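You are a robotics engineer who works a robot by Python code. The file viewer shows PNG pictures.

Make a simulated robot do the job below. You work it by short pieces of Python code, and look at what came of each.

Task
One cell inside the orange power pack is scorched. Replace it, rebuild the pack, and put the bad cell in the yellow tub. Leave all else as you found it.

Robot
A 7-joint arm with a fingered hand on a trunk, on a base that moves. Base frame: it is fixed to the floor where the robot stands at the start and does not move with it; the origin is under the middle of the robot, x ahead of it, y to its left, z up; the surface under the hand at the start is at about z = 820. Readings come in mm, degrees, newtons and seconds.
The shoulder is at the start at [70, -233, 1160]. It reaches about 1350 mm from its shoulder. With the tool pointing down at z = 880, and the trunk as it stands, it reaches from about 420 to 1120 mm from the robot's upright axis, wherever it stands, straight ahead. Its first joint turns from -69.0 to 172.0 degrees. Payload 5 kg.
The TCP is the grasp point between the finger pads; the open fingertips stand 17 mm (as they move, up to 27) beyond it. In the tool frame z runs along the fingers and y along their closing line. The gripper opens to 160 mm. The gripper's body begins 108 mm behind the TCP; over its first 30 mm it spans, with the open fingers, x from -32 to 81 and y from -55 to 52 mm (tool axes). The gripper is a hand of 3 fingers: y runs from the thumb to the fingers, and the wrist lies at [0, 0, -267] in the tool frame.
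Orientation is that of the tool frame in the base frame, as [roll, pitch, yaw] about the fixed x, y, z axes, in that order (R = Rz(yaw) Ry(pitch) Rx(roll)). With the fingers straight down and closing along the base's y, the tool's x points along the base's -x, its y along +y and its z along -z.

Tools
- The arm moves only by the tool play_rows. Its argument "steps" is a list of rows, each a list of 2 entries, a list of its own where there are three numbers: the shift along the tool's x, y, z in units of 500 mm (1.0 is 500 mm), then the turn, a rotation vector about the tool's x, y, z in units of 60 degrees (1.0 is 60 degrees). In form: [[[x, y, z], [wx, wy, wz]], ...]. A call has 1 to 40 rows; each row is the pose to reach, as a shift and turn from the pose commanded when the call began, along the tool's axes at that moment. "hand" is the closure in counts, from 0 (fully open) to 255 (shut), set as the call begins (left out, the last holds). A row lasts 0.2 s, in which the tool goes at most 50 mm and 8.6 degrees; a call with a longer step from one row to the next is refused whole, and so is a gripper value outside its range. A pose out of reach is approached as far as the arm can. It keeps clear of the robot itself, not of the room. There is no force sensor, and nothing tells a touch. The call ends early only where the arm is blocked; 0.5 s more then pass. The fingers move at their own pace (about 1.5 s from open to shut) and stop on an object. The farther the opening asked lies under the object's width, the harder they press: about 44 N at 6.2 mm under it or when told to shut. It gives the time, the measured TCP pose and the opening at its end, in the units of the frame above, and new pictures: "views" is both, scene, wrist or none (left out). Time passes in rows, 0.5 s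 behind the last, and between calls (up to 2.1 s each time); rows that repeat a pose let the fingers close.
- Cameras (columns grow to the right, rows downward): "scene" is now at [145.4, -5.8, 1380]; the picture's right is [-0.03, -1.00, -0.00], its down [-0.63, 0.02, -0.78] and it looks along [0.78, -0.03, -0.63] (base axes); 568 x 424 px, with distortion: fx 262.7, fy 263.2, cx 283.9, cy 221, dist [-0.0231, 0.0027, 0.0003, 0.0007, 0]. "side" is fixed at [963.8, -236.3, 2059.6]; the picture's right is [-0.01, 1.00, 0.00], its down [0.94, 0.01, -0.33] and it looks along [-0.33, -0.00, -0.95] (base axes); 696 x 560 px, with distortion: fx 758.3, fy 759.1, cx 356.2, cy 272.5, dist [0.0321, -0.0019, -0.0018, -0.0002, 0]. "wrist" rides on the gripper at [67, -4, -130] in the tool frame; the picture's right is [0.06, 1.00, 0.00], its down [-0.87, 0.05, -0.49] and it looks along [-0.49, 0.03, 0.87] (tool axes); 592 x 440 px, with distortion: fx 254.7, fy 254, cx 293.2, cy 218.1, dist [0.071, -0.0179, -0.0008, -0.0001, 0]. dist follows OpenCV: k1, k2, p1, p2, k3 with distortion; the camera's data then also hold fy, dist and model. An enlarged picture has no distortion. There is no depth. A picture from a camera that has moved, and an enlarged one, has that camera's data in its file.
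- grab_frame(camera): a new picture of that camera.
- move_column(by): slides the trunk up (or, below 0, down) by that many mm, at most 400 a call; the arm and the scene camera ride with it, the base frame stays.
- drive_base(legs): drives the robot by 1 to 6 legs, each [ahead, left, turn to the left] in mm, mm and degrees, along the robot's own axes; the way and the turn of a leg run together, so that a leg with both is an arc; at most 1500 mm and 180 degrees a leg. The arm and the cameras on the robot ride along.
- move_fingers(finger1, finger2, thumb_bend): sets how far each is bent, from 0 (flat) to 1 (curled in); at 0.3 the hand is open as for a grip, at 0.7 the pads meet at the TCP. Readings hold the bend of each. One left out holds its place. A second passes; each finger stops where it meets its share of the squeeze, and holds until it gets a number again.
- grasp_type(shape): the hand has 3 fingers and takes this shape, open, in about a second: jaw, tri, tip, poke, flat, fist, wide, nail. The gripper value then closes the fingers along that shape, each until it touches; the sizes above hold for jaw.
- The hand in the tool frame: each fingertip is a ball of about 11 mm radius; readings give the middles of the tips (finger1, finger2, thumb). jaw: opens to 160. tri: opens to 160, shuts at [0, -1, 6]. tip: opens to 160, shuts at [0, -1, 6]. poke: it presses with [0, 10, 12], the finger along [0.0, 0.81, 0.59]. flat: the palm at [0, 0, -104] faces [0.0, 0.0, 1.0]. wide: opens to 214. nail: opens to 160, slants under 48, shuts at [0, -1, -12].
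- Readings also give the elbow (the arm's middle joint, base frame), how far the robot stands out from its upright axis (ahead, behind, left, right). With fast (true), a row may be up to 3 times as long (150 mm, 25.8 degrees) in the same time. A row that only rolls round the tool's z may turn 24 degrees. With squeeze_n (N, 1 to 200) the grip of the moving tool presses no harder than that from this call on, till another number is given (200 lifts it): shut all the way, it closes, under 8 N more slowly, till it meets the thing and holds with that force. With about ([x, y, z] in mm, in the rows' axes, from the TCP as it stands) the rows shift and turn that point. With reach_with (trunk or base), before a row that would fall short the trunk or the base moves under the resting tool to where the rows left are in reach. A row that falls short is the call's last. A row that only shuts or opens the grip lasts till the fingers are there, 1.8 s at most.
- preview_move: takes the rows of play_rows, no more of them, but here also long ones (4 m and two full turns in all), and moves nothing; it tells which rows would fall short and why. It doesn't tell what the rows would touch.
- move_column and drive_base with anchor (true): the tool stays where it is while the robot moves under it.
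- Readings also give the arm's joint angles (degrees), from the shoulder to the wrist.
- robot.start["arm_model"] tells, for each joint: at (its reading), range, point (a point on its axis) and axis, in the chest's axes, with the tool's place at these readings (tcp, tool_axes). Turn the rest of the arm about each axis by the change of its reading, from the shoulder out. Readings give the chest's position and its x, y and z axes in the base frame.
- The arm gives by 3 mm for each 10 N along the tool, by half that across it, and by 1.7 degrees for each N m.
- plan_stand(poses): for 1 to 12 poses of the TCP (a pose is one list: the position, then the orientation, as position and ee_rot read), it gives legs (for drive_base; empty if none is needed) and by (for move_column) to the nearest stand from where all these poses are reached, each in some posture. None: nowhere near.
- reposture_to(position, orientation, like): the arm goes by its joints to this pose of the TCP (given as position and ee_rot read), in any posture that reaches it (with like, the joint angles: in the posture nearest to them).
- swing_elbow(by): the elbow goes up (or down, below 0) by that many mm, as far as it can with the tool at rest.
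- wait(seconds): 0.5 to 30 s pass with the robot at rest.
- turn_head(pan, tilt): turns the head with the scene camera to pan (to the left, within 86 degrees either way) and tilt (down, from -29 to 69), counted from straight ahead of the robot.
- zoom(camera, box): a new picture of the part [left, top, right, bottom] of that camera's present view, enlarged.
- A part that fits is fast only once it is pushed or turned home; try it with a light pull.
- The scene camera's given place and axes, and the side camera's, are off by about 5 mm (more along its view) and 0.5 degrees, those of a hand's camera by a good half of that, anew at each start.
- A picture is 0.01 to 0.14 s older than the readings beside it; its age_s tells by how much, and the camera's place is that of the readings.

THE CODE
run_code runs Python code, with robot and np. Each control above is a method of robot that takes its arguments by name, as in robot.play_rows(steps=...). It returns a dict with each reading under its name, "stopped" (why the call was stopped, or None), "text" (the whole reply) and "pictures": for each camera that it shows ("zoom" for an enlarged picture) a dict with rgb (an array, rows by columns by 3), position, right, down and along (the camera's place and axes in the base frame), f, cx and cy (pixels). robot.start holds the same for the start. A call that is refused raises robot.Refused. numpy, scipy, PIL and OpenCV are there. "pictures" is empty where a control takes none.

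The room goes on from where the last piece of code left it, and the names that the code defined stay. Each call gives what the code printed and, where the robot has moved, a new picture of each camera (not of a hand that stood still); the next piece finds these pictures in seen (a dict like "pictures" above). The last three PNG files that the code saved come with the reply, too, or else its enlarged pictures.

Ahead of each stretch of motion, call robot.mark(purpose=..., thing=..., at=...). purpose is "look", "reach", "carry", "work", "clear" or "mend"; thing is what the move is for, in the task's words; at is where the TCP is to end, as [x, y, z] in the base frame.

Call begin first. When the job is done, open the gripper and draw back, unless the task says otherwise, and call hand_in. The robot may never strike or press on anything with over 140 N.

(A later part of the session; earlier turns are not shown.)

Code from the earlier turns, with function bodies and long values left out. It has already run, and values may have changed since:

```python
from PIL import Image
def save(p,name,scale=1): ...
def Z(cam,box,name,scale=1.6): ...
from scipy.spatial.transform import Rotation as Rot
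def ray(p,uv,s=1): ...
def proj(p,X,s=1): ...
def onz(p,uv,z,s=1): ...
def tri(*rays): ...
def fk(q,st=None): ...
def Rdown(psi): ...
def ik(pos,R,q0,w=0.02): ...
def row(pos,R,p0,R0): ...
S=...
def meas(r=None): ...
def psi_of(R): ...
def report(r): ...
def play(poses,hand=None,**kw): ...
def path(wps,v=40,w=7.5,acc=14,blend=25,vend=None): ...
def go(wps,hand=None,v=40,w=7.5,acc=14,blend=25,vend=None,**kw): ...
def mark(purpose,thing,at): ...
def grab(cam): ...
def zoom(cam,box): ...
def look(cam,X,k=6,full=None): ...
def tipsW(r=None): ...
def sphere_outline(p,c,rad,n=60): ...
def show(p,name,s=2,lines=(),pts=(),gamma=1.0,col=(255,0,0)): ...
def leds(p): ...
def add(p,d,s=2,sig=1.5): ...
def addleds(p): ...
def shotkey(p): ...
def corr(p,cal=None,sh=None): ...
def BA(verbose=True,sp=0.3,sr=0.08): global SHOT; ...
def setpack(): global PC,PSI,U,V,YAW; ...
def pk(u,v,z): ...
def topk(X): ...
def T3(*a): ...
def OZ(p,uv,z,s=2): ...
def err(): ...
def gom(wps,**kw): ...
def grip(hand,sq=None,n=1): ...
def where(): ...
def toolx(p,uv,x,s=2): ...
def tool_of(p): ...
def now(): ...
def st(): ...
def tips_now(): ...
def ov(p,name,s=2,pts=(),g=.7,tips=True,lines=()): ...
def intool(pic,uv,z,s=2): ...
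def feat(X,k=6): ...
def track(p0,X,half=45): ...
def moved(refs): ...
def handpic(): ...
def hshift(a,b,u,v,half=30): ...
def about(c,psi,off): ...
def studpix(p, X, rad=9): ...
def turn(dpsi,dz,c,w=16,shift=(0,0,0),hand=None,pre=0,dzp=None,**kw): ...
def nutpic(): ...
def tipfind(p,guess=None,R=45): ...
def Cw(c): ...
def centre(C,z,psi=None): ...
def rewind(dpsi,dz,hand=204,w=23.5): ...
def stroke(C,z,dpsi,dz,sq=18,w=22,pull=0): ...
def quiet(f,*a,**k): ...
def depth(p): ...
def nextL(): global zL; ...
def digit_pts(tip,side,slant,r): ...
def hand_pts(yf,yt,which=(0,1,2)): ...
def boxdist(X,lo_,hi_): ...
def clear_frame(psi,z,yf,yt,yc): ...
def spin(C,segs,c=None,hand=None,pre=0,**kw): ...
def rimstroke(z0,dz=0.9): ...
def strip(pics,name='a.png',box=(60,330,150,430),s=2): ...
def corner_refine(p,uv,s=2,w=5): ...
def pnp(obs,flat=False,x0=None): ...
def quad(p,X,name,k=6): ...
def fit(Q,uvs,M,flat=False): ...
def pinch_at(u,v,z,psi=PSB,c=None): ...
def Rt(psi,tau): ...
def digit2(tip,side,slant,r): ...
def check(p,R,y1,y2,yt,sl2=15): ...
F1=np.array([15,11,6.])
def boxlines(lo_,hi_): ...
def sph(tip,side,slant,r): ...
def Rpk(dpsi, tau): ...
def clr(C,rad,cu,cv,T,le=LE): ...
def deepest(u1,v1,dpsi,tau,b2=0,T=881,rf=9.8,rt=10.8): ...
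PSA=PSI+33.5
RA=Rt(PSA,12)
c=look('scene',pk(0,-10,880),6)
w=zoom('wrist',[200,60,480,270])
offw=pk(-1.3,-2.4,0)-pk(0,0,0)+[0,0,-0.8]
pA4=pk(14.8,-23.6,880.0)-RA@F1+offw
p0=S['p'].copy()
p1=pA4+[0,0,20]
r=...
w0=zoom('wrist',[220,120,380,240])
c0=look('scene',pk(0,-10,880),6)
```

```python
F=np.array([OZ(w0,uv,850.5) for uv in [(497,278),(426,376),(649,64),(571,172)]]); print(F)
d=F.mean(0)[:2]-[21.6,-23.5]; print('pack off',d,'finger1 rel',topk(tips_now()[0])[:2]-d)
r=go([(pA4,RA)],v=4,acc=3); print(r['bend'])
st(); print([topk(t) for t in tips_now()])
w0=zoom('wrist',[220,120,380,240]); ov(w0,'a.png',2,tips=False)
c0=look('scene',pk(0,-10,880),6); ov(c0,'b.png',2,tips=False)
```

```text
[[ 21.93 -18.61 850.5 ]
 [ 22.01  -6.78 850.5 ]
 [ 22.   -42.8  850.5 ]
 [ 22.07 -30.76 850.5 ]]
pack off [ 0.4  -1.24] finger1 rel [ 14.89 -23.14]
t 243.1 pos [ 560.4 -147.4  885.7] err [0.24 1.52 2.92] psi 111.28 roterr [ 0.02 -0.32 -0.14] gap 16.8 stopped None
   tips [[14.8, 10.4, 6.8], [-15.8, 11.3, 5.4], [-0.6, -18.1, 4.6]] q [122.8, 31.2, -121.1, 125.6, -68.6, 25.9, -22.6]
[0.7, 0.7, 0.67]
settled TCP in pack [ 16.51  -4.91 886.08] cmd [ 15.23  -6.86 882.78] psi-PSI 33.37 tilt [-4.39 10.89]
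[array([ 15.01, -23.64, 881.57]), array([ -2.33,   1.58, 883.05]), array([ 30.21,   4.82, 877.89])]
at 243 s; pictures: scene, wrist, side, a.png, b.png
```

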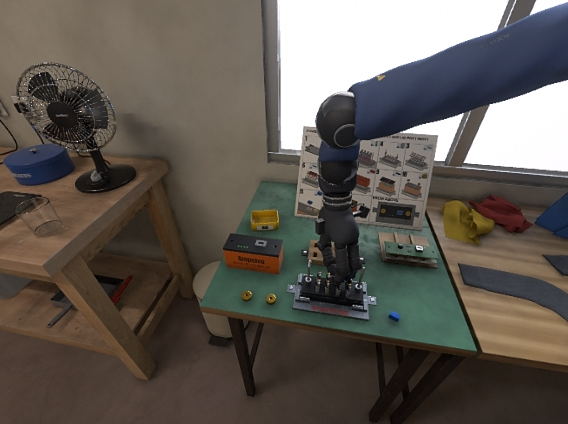

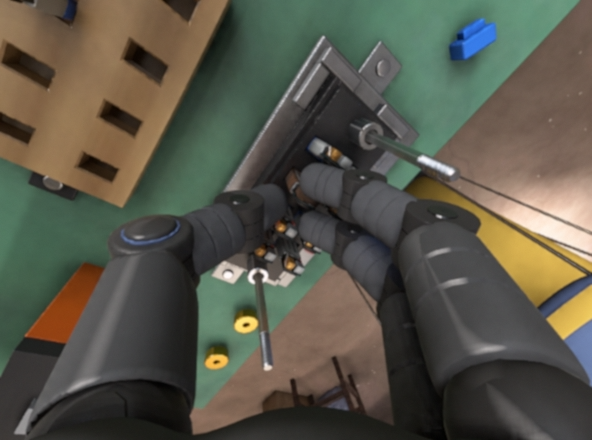

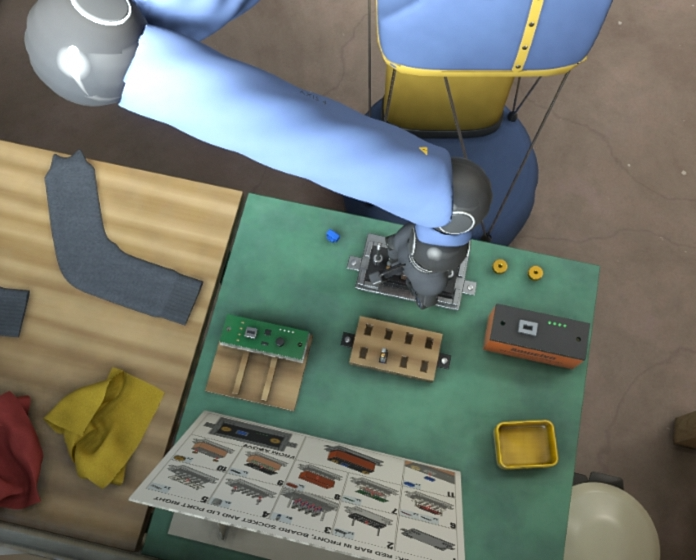

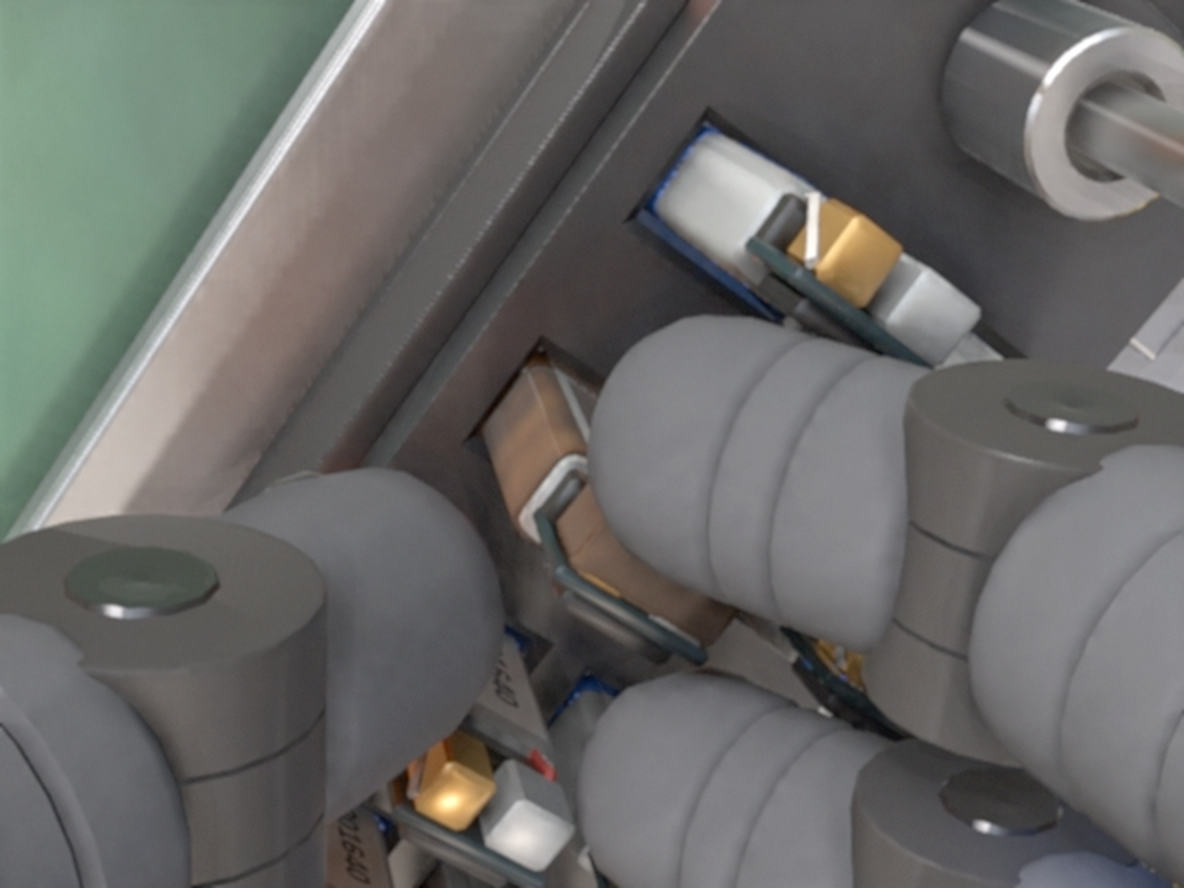

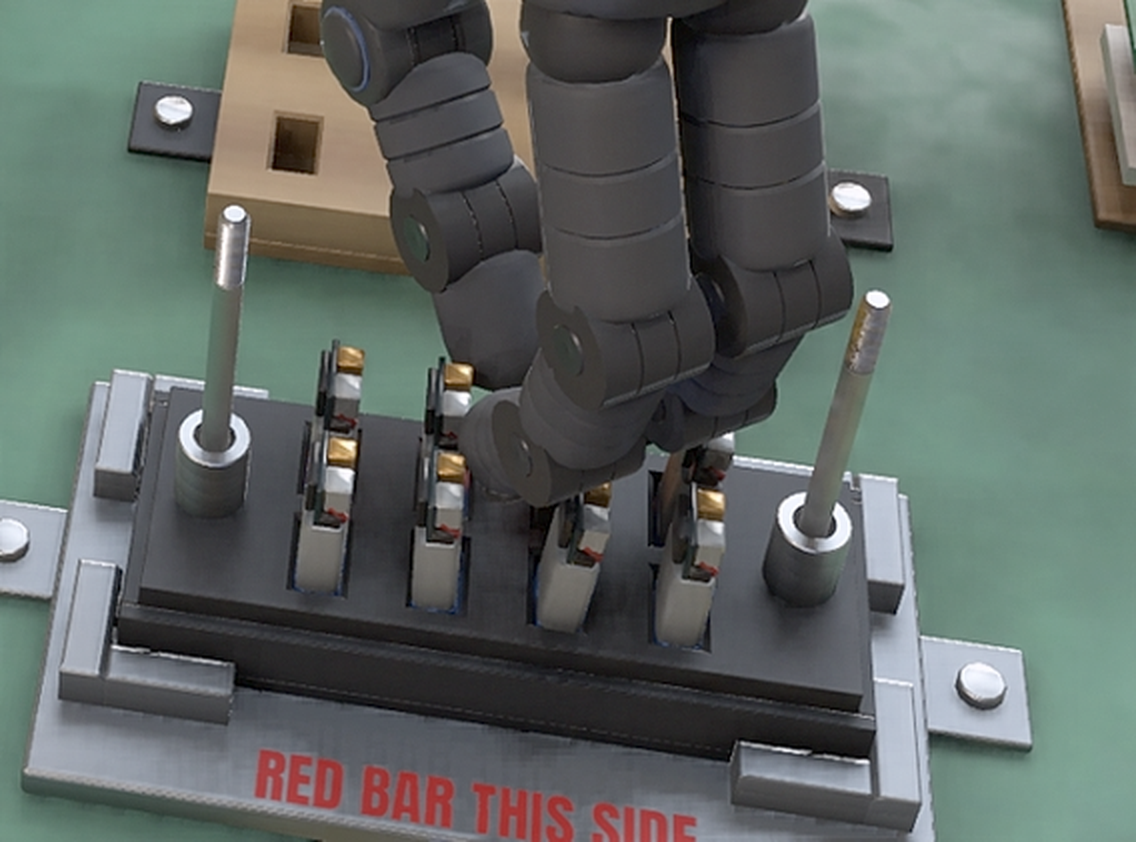

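```python
mark('work','scorched cell',pA4+[0,0,12])
r=robot.move_fingers(thumb_bend=0.712); report(r); print(r['bend'])
w1=zoom('wrist',[220,120,380,240]); c1=look('scene',pk(0,-10,880),6)
print([topk(t) for t in tips_now()])
strip([w0,w1],'a.png',(100,444,130,500),2)
strip([c0,c1],'b.png',(120,330,190,400),3)
```

```text
t 244.4 pos [ 560.7 -147.3  885.4] err [0.54 1.62 2.62] psi 111.22 roterr [ 0.17 -0.15 -0.24] gap 13.3 stopped None
   tips [[14.8, 10.4, 6.8], [-14.3, 11.9, 6.0], [0.4, -12.6, 4.8]] q [122.7, 31.2, -121.1, 125.6, -68.6, 26.0, -22.7]
[0.7, 0.7, 0.7]
[array([ 15.14, -23.61, 881.38]), array([ -1.96,  -0.02, 882.41]), array([ 26.37,   1.02, 878.64])]
at 244 s; pictures: scene, wrist, side, a.png, b.png
```

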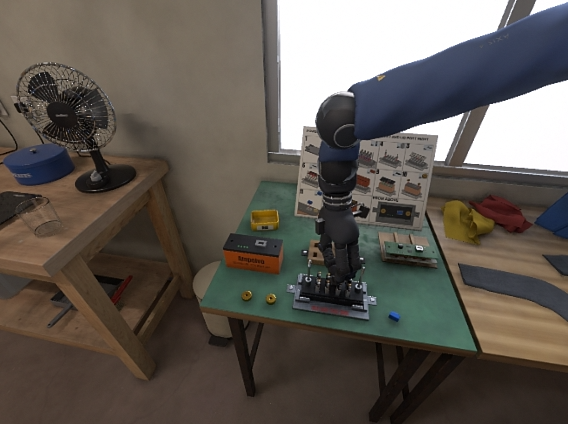

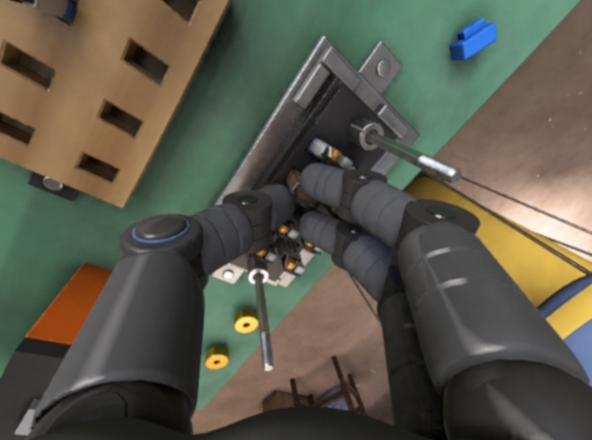

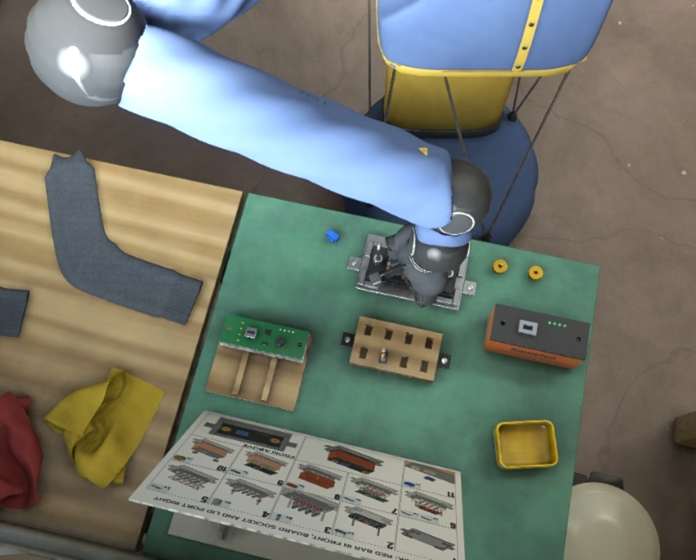

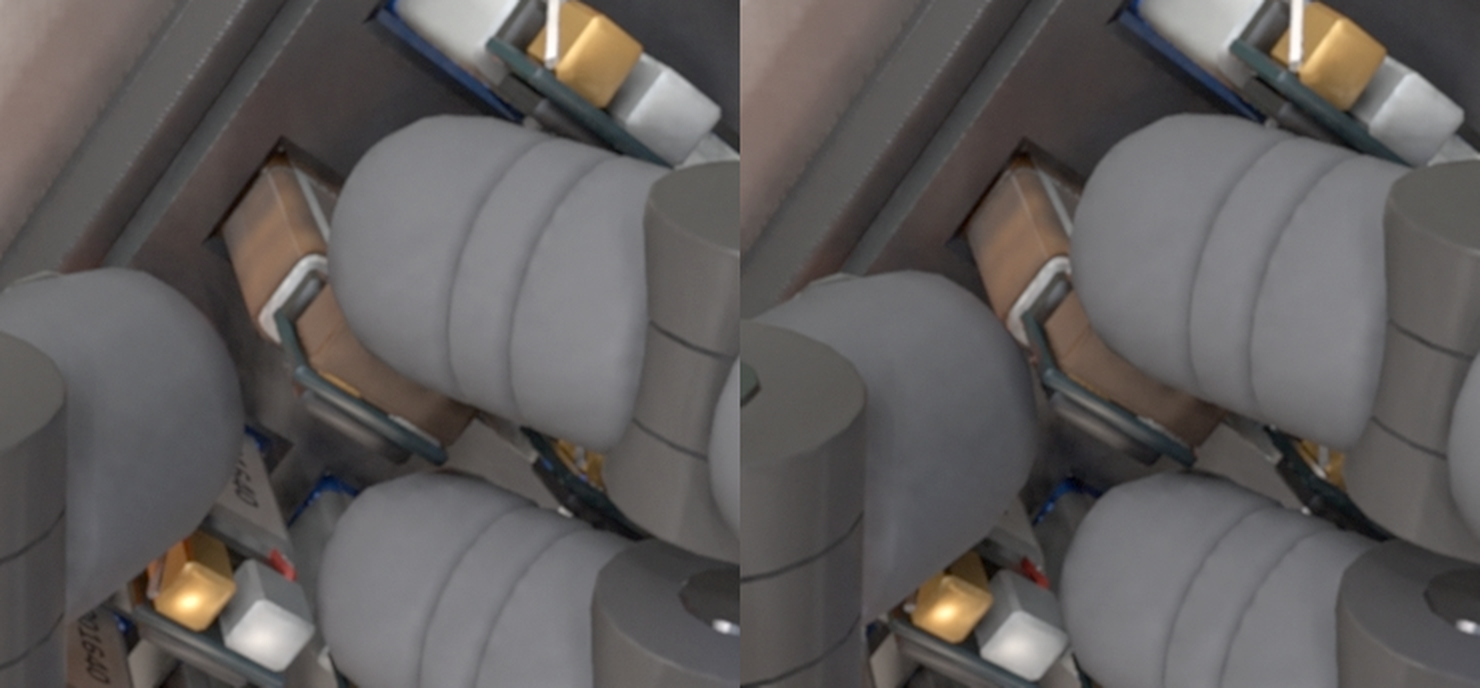

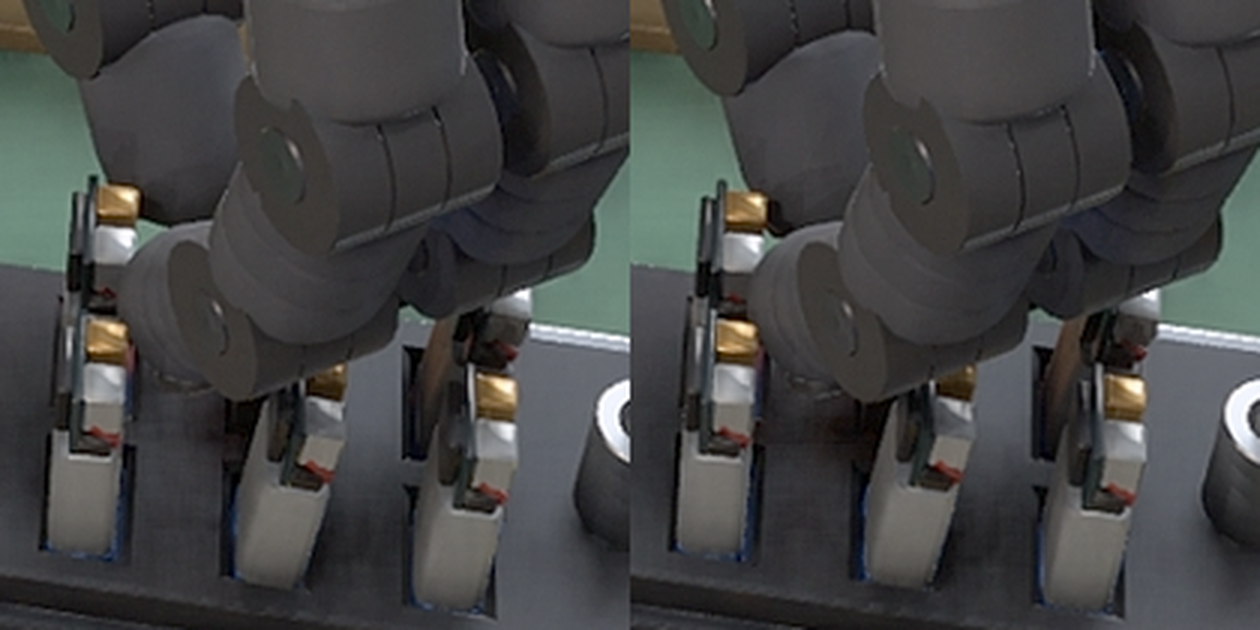

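```python
r=grip(255,5); print(r['bend'])
w1=zoom('wrist',[220,120,380,240]); c1=look('scene',pk(0,-10,880),6)
p0=S['p'].copy()
r=play([(p0+[0,0,dz],RA) for dz in (1.2,2.6,4.2,6,8,10,12)]); print(r['bend'])
w2=zoom('wrist',[220,120,380,240]); c2=look('scene',pk(0,-10,880),6)
strip([w1,w2],'a.png',(100,444,130,500),2)
strip([c1,c2],'b.png',(120,330,190,400),3)
```

```text
t 245.1 pos [ 560.4 -147.4  885.3] err [0.24 1.52 2.52] psi 111.22 roterr [ 0.17 -0.15 -0.24] gap 2.1 stopped None
   tips [[14.8, 10.4, 6.8], [-14.8, 11.0, 7.1], [0.0, -14.8, 4.9]] q [122.7, 31.2, -121.1, 125.6, -68.5, 25.9, -22.7]
[0.7, 0.7, 0.69]
t 246.8 pos [ 559.6 -147.8  894.5] err [-0.56  1.12 -0.28] psi 111.22 roterr [ 0.2  -0.24 -0.24] gap 2.0 stopped None
   tips [[15.2, 10.7, 7.2], [-14.6, 9.8, 6.0], [0.7, -13.6, 5.0]] q [123.4, 31.6, -120.7, 125.9, -69.0, 26.6, -22.7]
[0.7, 0.7, 0.69]
at 247 s; pictures: scene, wrist, side, a.png, b.png
```

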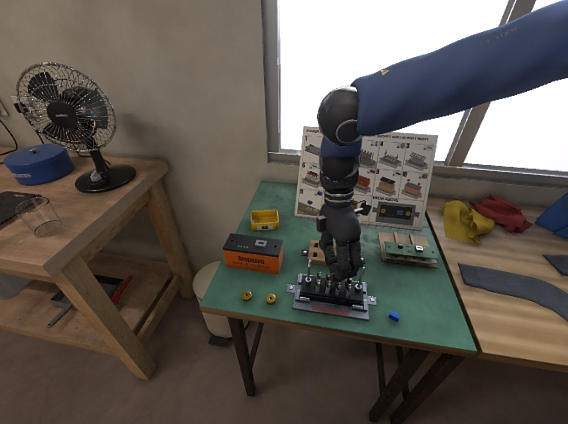

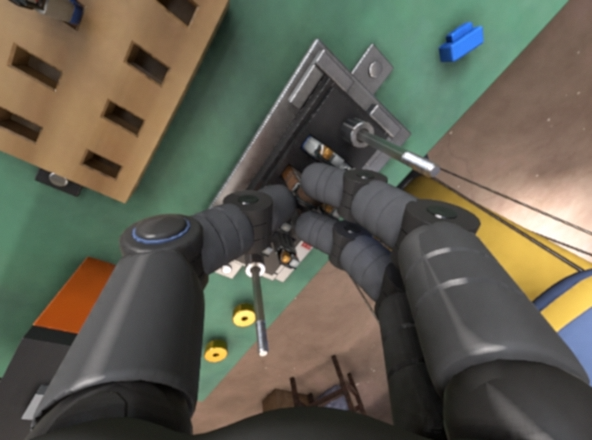

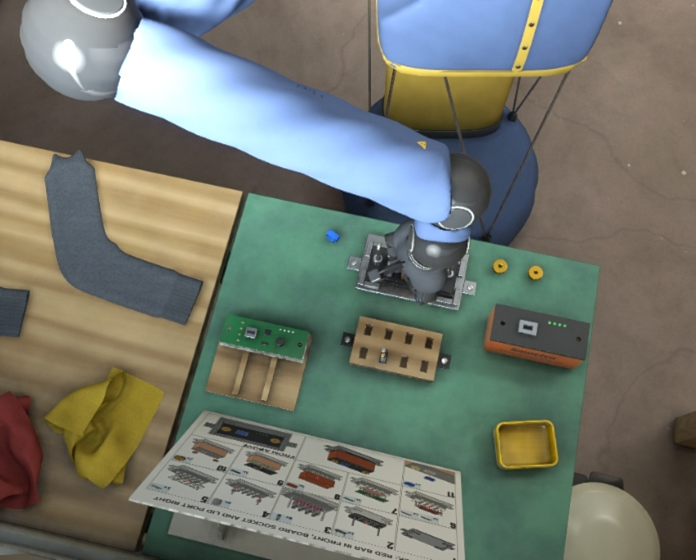

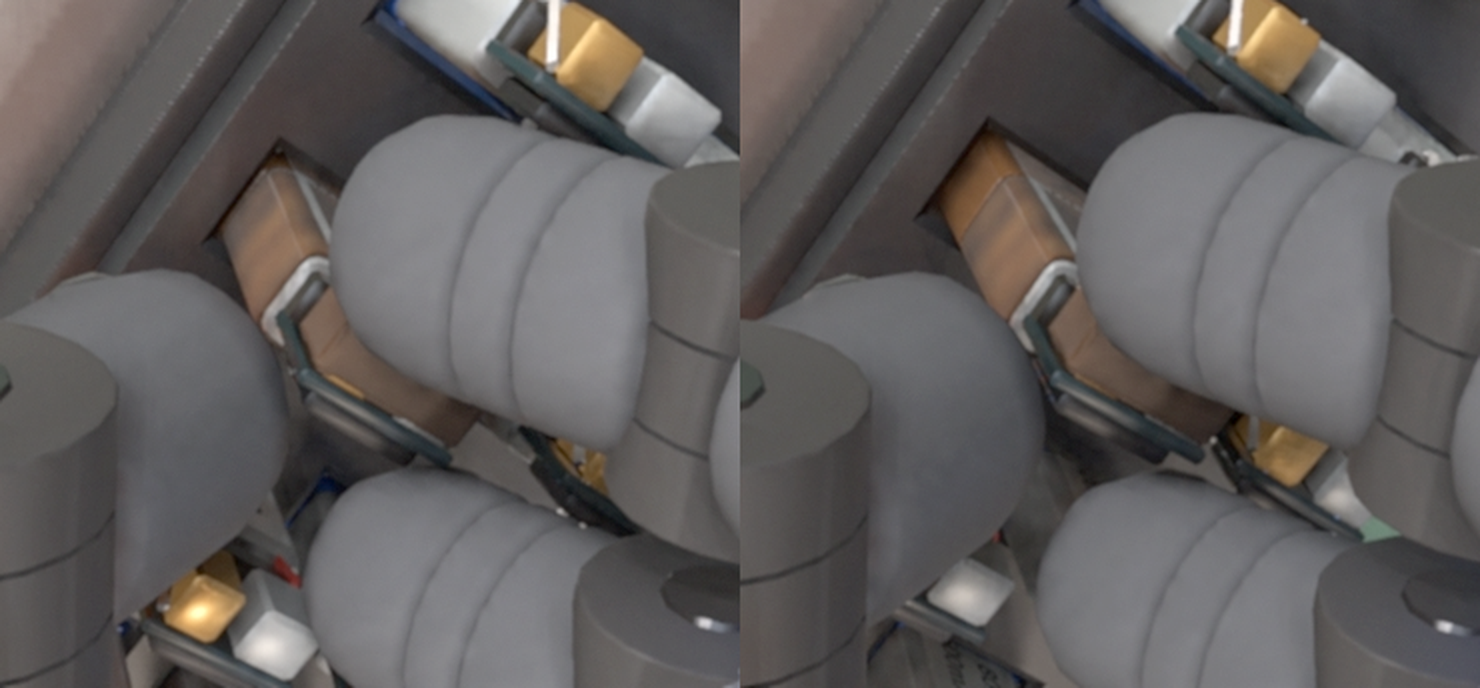

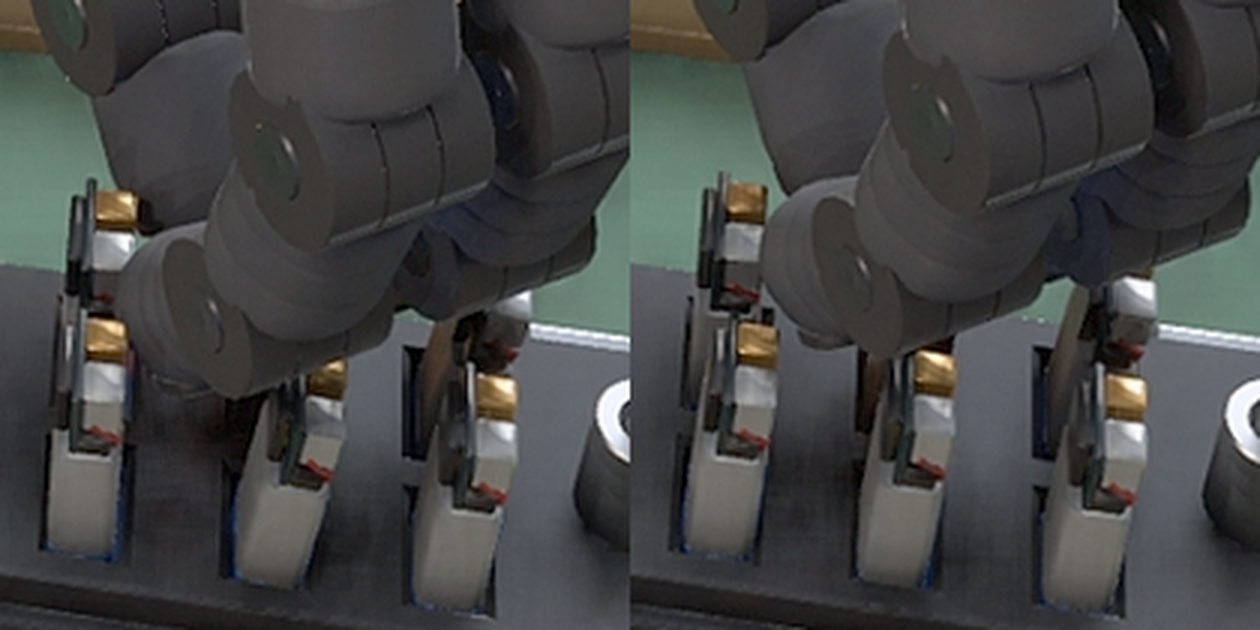

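```python
p0=S['p'].copy()
mark('carry','scorched cell',p0+[0,0,14])
r=play([(p0+[0,0,dz],RA) for dz in (1.5,3.5,6,9,12,14)]); print(r['bend'])
w3=zoom('wrist',[220,120,380,240]); c3=look('scene',pk(0,-10,880),6); s3=look('side',pk(10,-10,880),6)
strip([w2,w3],'a.png',(100,444,130,500),2)
show(c3,'b.png',2,gamma=.7); show(s3,'c.png',1.5,gamma=.7)
```

```text
t 248.4 pos [ 561.  -149.1  909.4] err [ 0.84 -0.18  0.62] psi 111.22 roterr [ 0.2  -0.24 -0.24] gap 1.2 stopped None
   tips [[15.2, 10.7, 7.2], [-14.3, 8.5, 5.1], [0.4, -12.1, 5.4]] q [124.9, 31.5, -120.5, 125.7, -69.2, 28.3, -23.0]
[0.7, 0.71, 0.7]
at 248 s; pictures: scene, wrist, side, a.png, b.png, c.png
```

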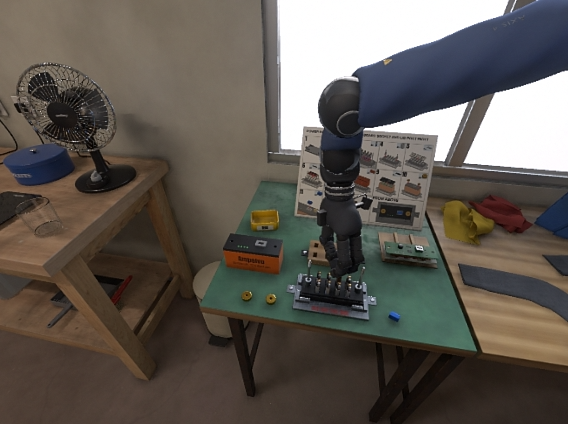

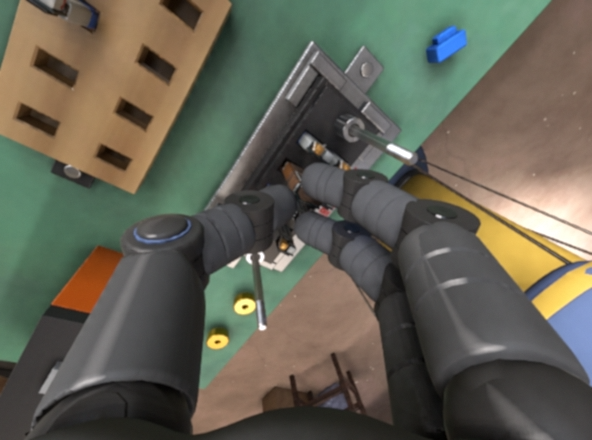

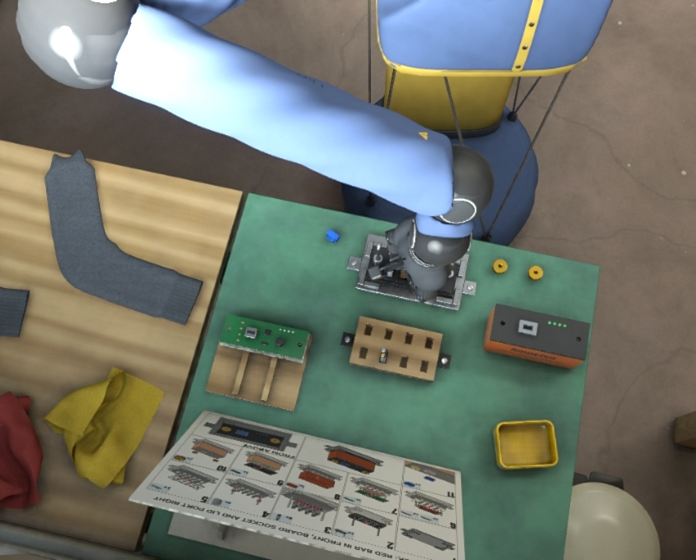

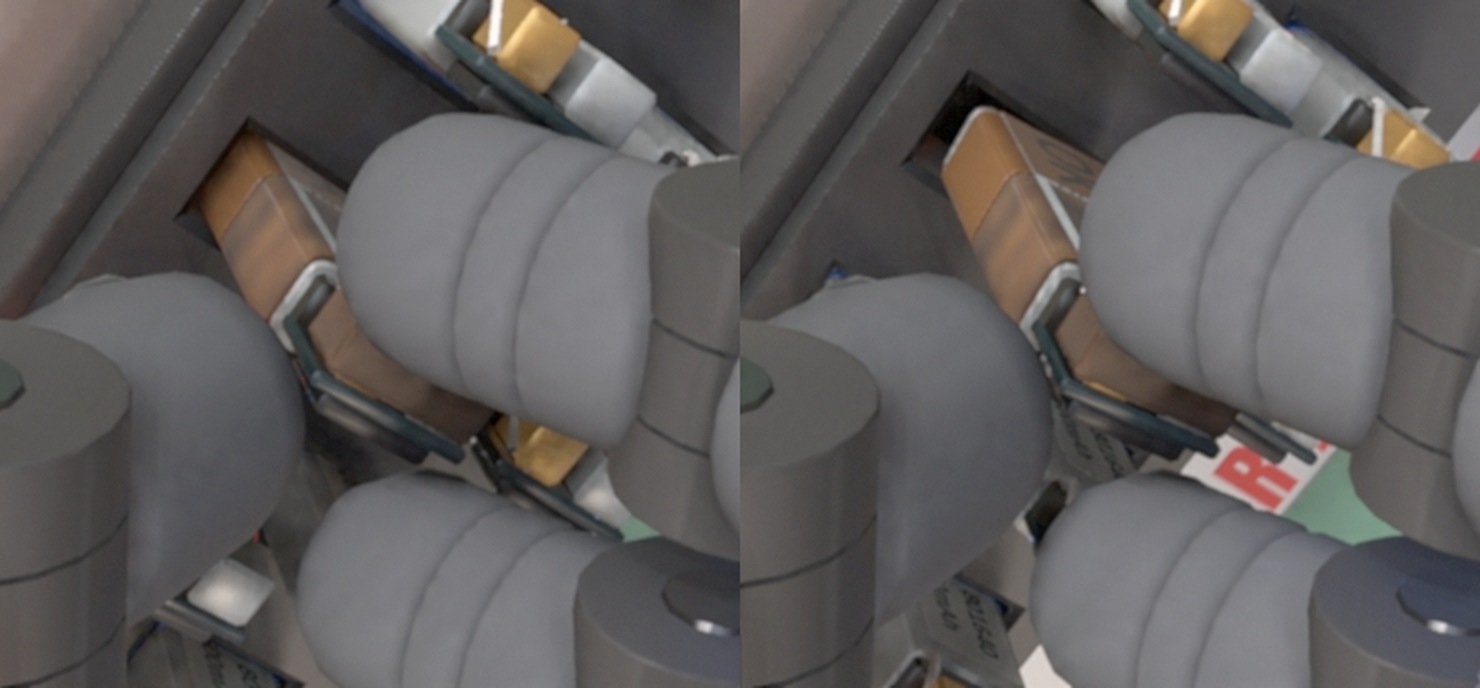

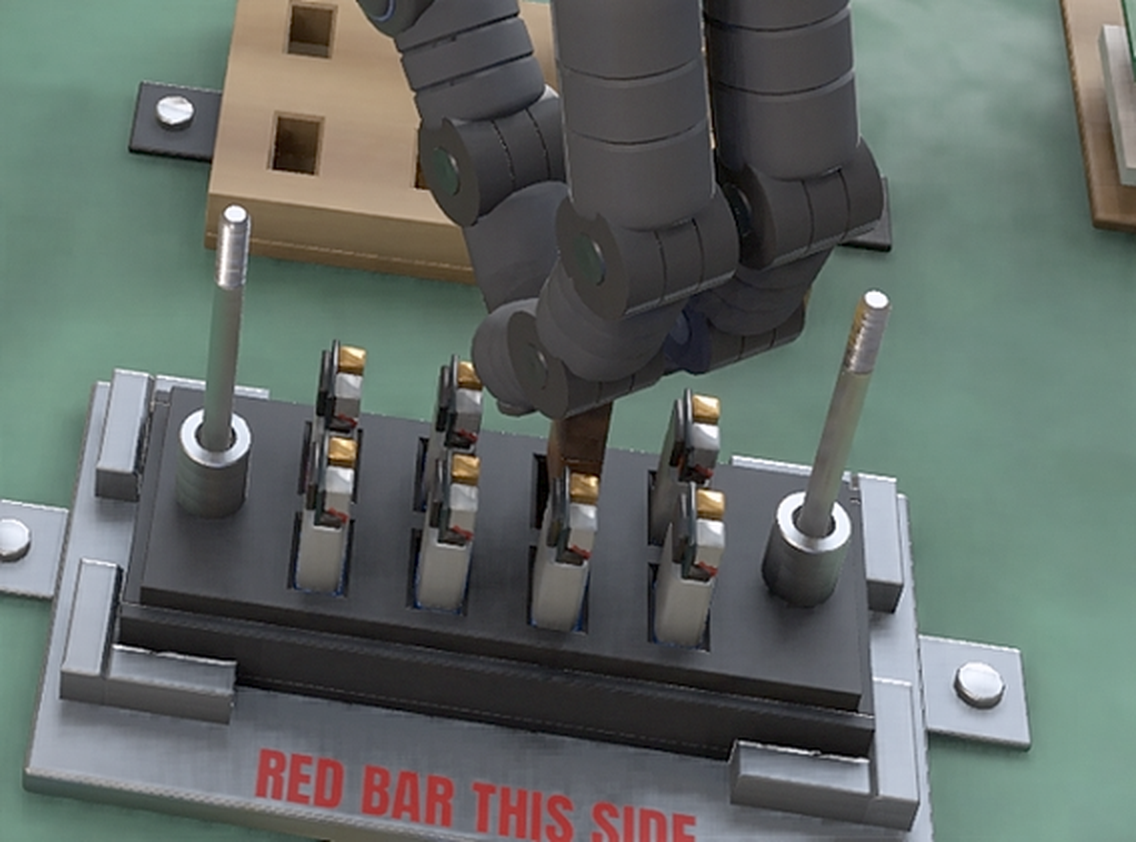

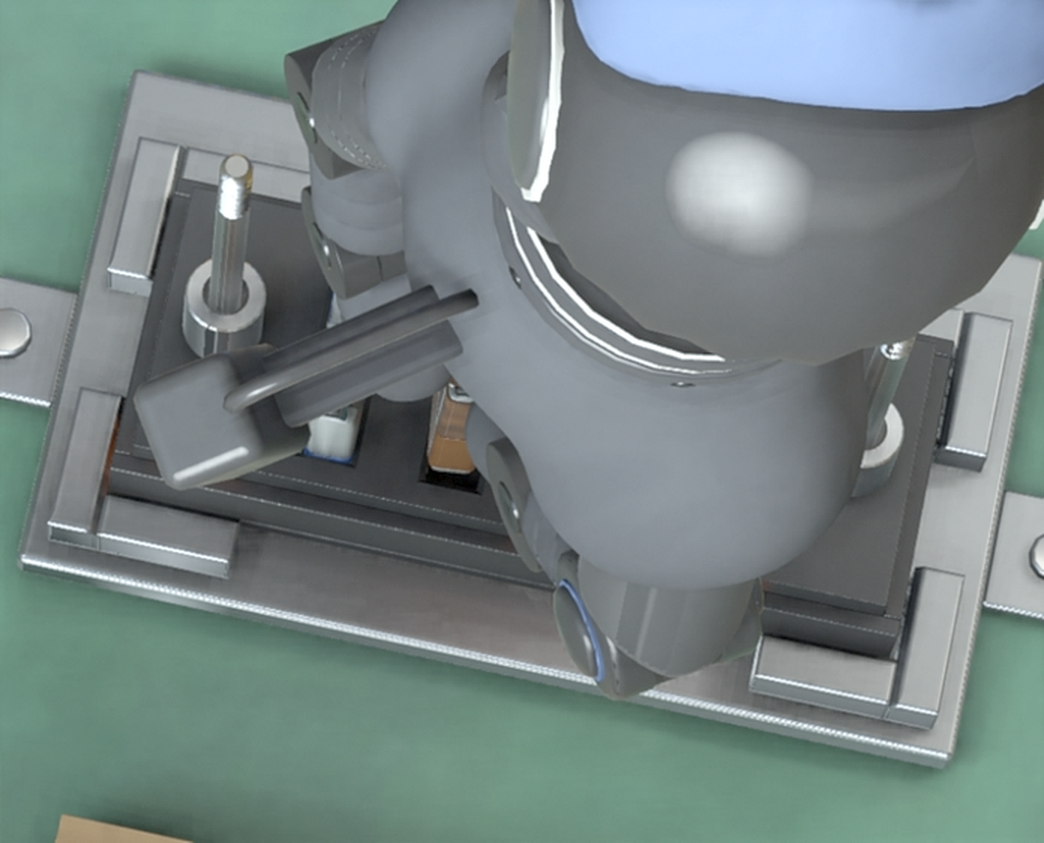

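```python
def zoomshow(p,box,name,s=4,g=.7):
    a=p['rgb'][box[1]:box[3],box[0]:box[2]]; a=(255*(a/255.)**g).astype(np.uint8); Image.fromarray(a).resize((a.shape[1]*s,a.shape[0]*s),Image.LANCZOS).save(name)
wz=zoom('wrist',[260,145,330,197]); show(wz,'a.png',2,gamma=.6)
zoomshow(s3,(260,240,350,340),'b.png',8)
sr=look('side',pk(125,20,839),6); cr=look('scene',pk(125,20,839),6)
L=[[pk(u+a*9,v+b*5.1,839) for a,b in((1,1),(1,-1),(-1,-1),(-1,1),(1,1))] for u in(114.7,154.7) for v in(-51,-17,17,51)]
show(corr(sr),'c.png',1.5,L,gamma=.8)
st()
```

```text
settled TCP in pack [ 17.43  -6.38 909.98] cmd [ 15.23  -6.86 908.78] psi-PSI 33.29 tilt [-4.38 10.8 ]
at 248 s; pictures: a.png, b.png, c.png
```

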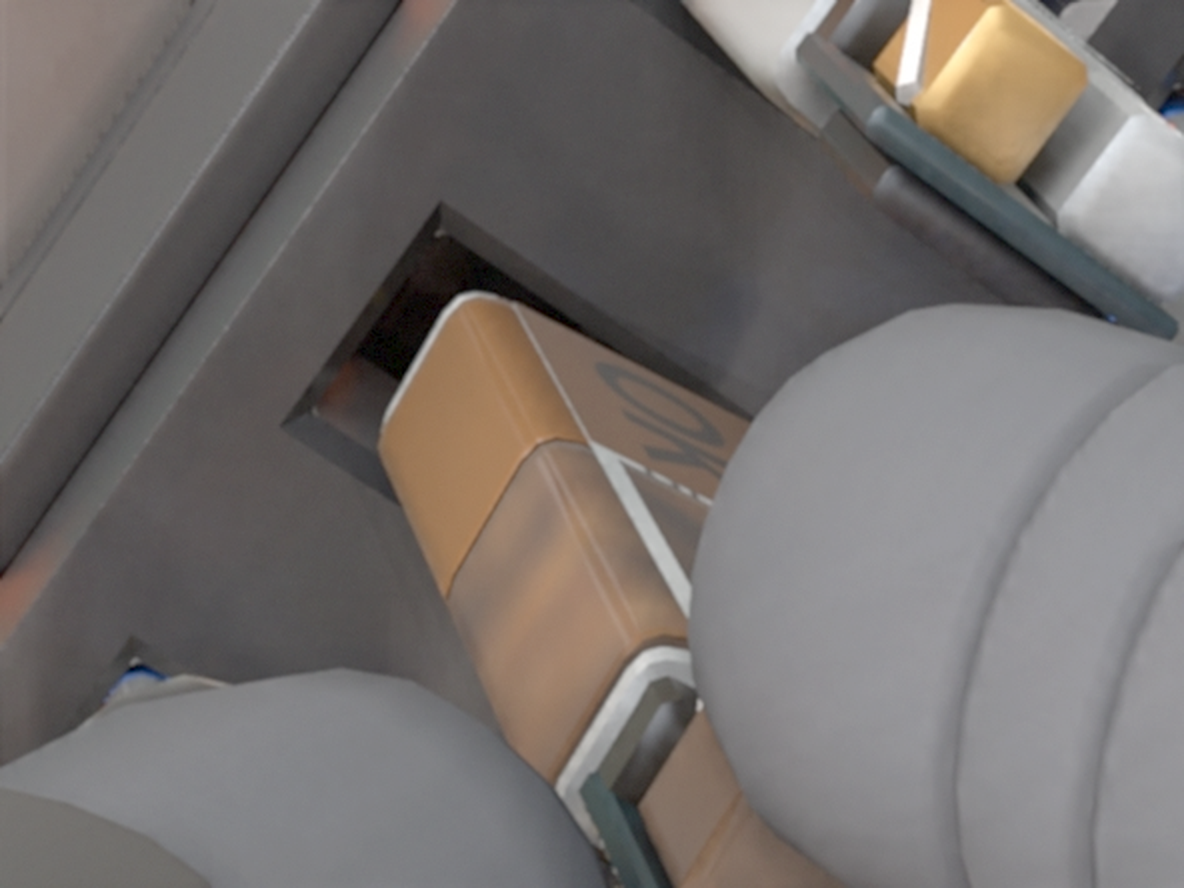

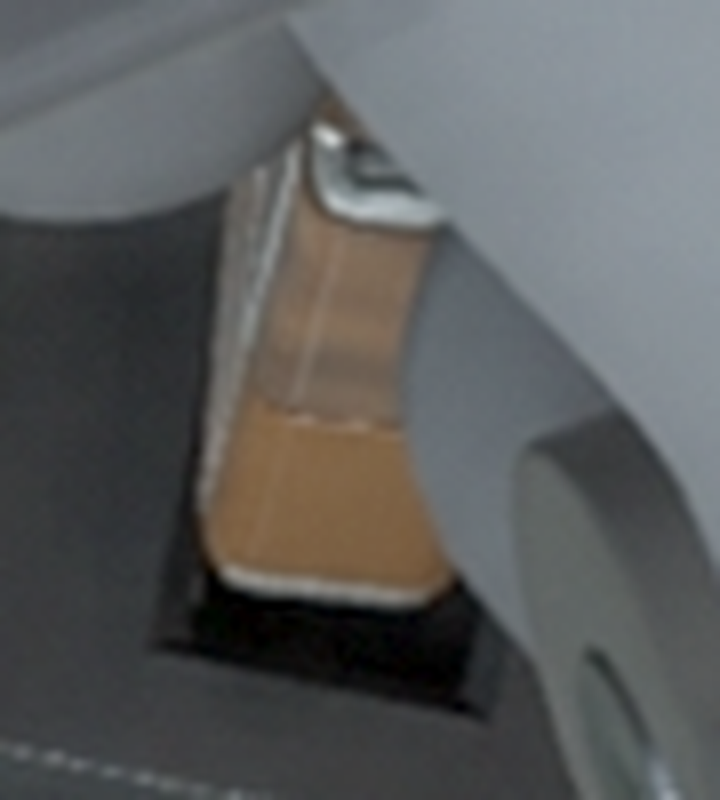

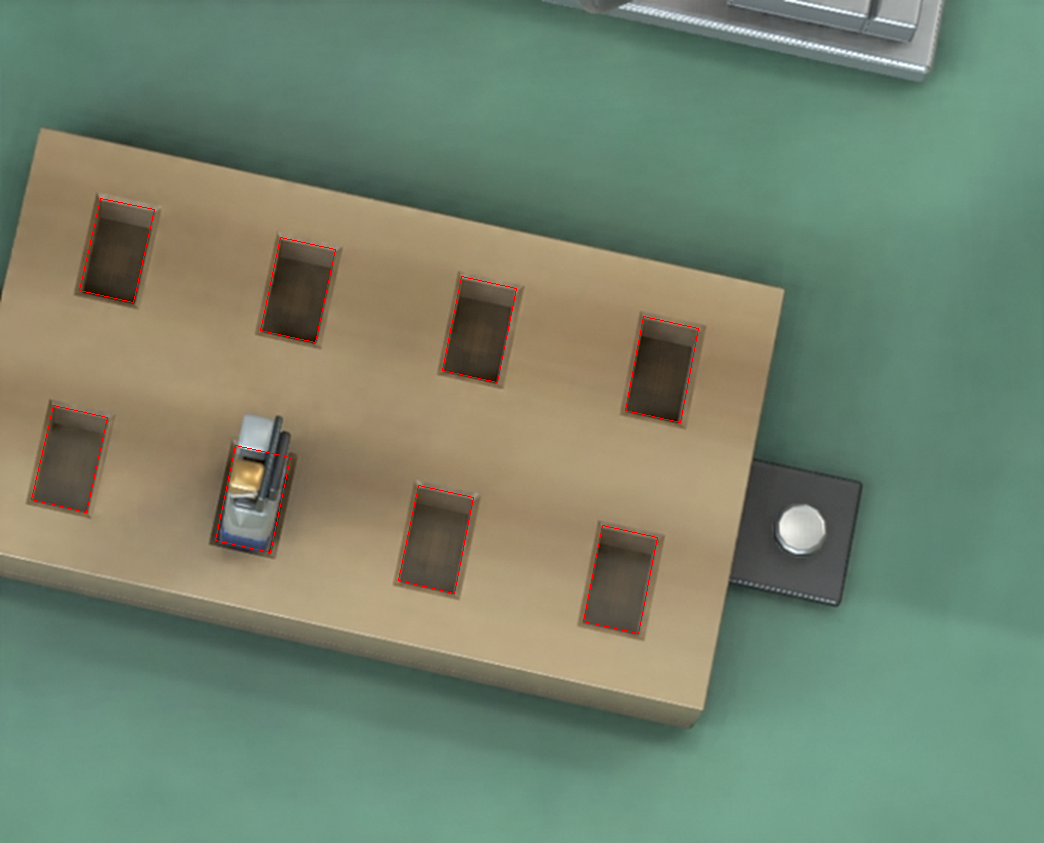

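```python
def s8(x,y,box=(260,240),s=8): return (2*(box[0]+(x+.5)/s)-.5,2*(box[1]+(y+.5)/s)-.5)
Bm,e=T3((wz,(420,357)),(s3,s8(323,594))); Pm,e2=T3((wz,(360.5,312.5)),(s3,s8(320,682))); print(Bm,e,Pm,e2)
Pw=OZ(wz,(360.5,312.5),850.5); print('pocket far edge (wrist)',Pw,'side',OZ(s3,s8(320,682),850.5))
for z in (856,857,858,859,860): print(z,OZ(wz,(420,357),z)-Pw,OZ(s3,s8(323,594),z)-OZ(s3,s8(320,682),850.5),OZ(wz,(600,716),z+37)-Pw)
print('yaw',OZ(wz,(462,297),858)-OZ(wz,(382,420),858), OZ(wz,(440,201),850.5)-OZ(wz,(281,424),850.5), OZ(s3,s8(215,577),858)-OZ(s3,s8(432,600),858))
print('top',T3((wz,(600,716)),(s3,s8(385,222))))
```

```text
[ 18.87 -12.84 853.25] [0.41, 0.41] [ 21.01 -12.36 849.71] [0.55, 0.55]
pocket far edge (wrist) [ 21.83 -12.58 850.5 ] side [ 20.71 -12.31 850.5 ]
856 [-1.6  -0.76  5.5 ] [-1.33 -0.52  5.5 ] [-2.68  0.22 42.5 ]
857 [-1.27 -0.93  6.5 ] [-0.99 -0.52  6.5 ] [-2.25 -0.   43.5 ]
858 [-0.93 -1.1   7.5 ] [-0.65 -0.52  7.5 ] [-1.82 -0.22 44.5 ]
859 [-0.59 -1.27  8.5 ] [-0.31 -0.51  8.5 ] [-1.39 -0.45 45.5 ]
860 [-0.26 -1.44  9.5 ] [ 0.02 -0.51  9.5 ] [-0.95 -0.67 46.5 ]
yaw [ 0.3  -6.35  0.  ] [ -0.04 -12.23   0.  ] [ 0.83 -7.52  0.  ]
top (array([ 19.98, -13.14, 896.01]), [0.46, 0.46])
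at 248 s; pictures: none, as the robot has not moved
```

```python
cb=RA.T@(pk(11.6,-12.9,857.5)-S['p']); print(cb)
RB=Rot.from_euler('z',-3.5,degrees=True).as_matrix()@RA
def foot(u,v,z,R,c): return pk(u,v,z)-R@c
p0=S['p'].copy(); P1=foot(114.7,51,843,RB,cb)
mark('carry','scorched cell',foot(114.7,51,827,RB,cb))
wps=[(p0+[0,0,16]+6*U,RA),(p0+[0,0,18]+45*U,RA),(P1+[0,0,22],RB),(P1,RB)]
r=go(wps,v=24,acc=8,blend=12,vend=5); print(r['bend'])
wz=zoom('wrist',[250,135,340,202]); show(wz,'a.png',2,gamma=.6)
s3=look('side',pk(114.7,51,850),6); zoomshow(s3,(290,220,410,340),'b.png',7)
c3=look('scene',pk(114.7,51,850),6); zoomshow(c3,(224,150,344,270),'c.png',7)
st()
```

```text
[ 3.03 -4.44 51.48]
t 250.9 pos [ 674.2 -107.6  896.7] err [-0.44  0.69  2.42] psi 108.08 roterr [-0.06 -0.13  0.16] gap 0.1 stopped None
   tips [[15.6, 7.0, 5.2], [-14.9, 7.1, 5.6], [0.0, -8.2, 2.9]] q [120.7, 23.8, -122.2, 108.4, -69.9, 30.8, -29.3]
[0.71, 0.71, 0.72]
settled TCP in pack [119.62  58.79 894.97] cmd [118.7   56.8  894.28] psi-PSI 30.16 tilt [-3.91 11.14]
at 251 s; pictures: scene, wrist, side, a.png, b.png, c.png
```

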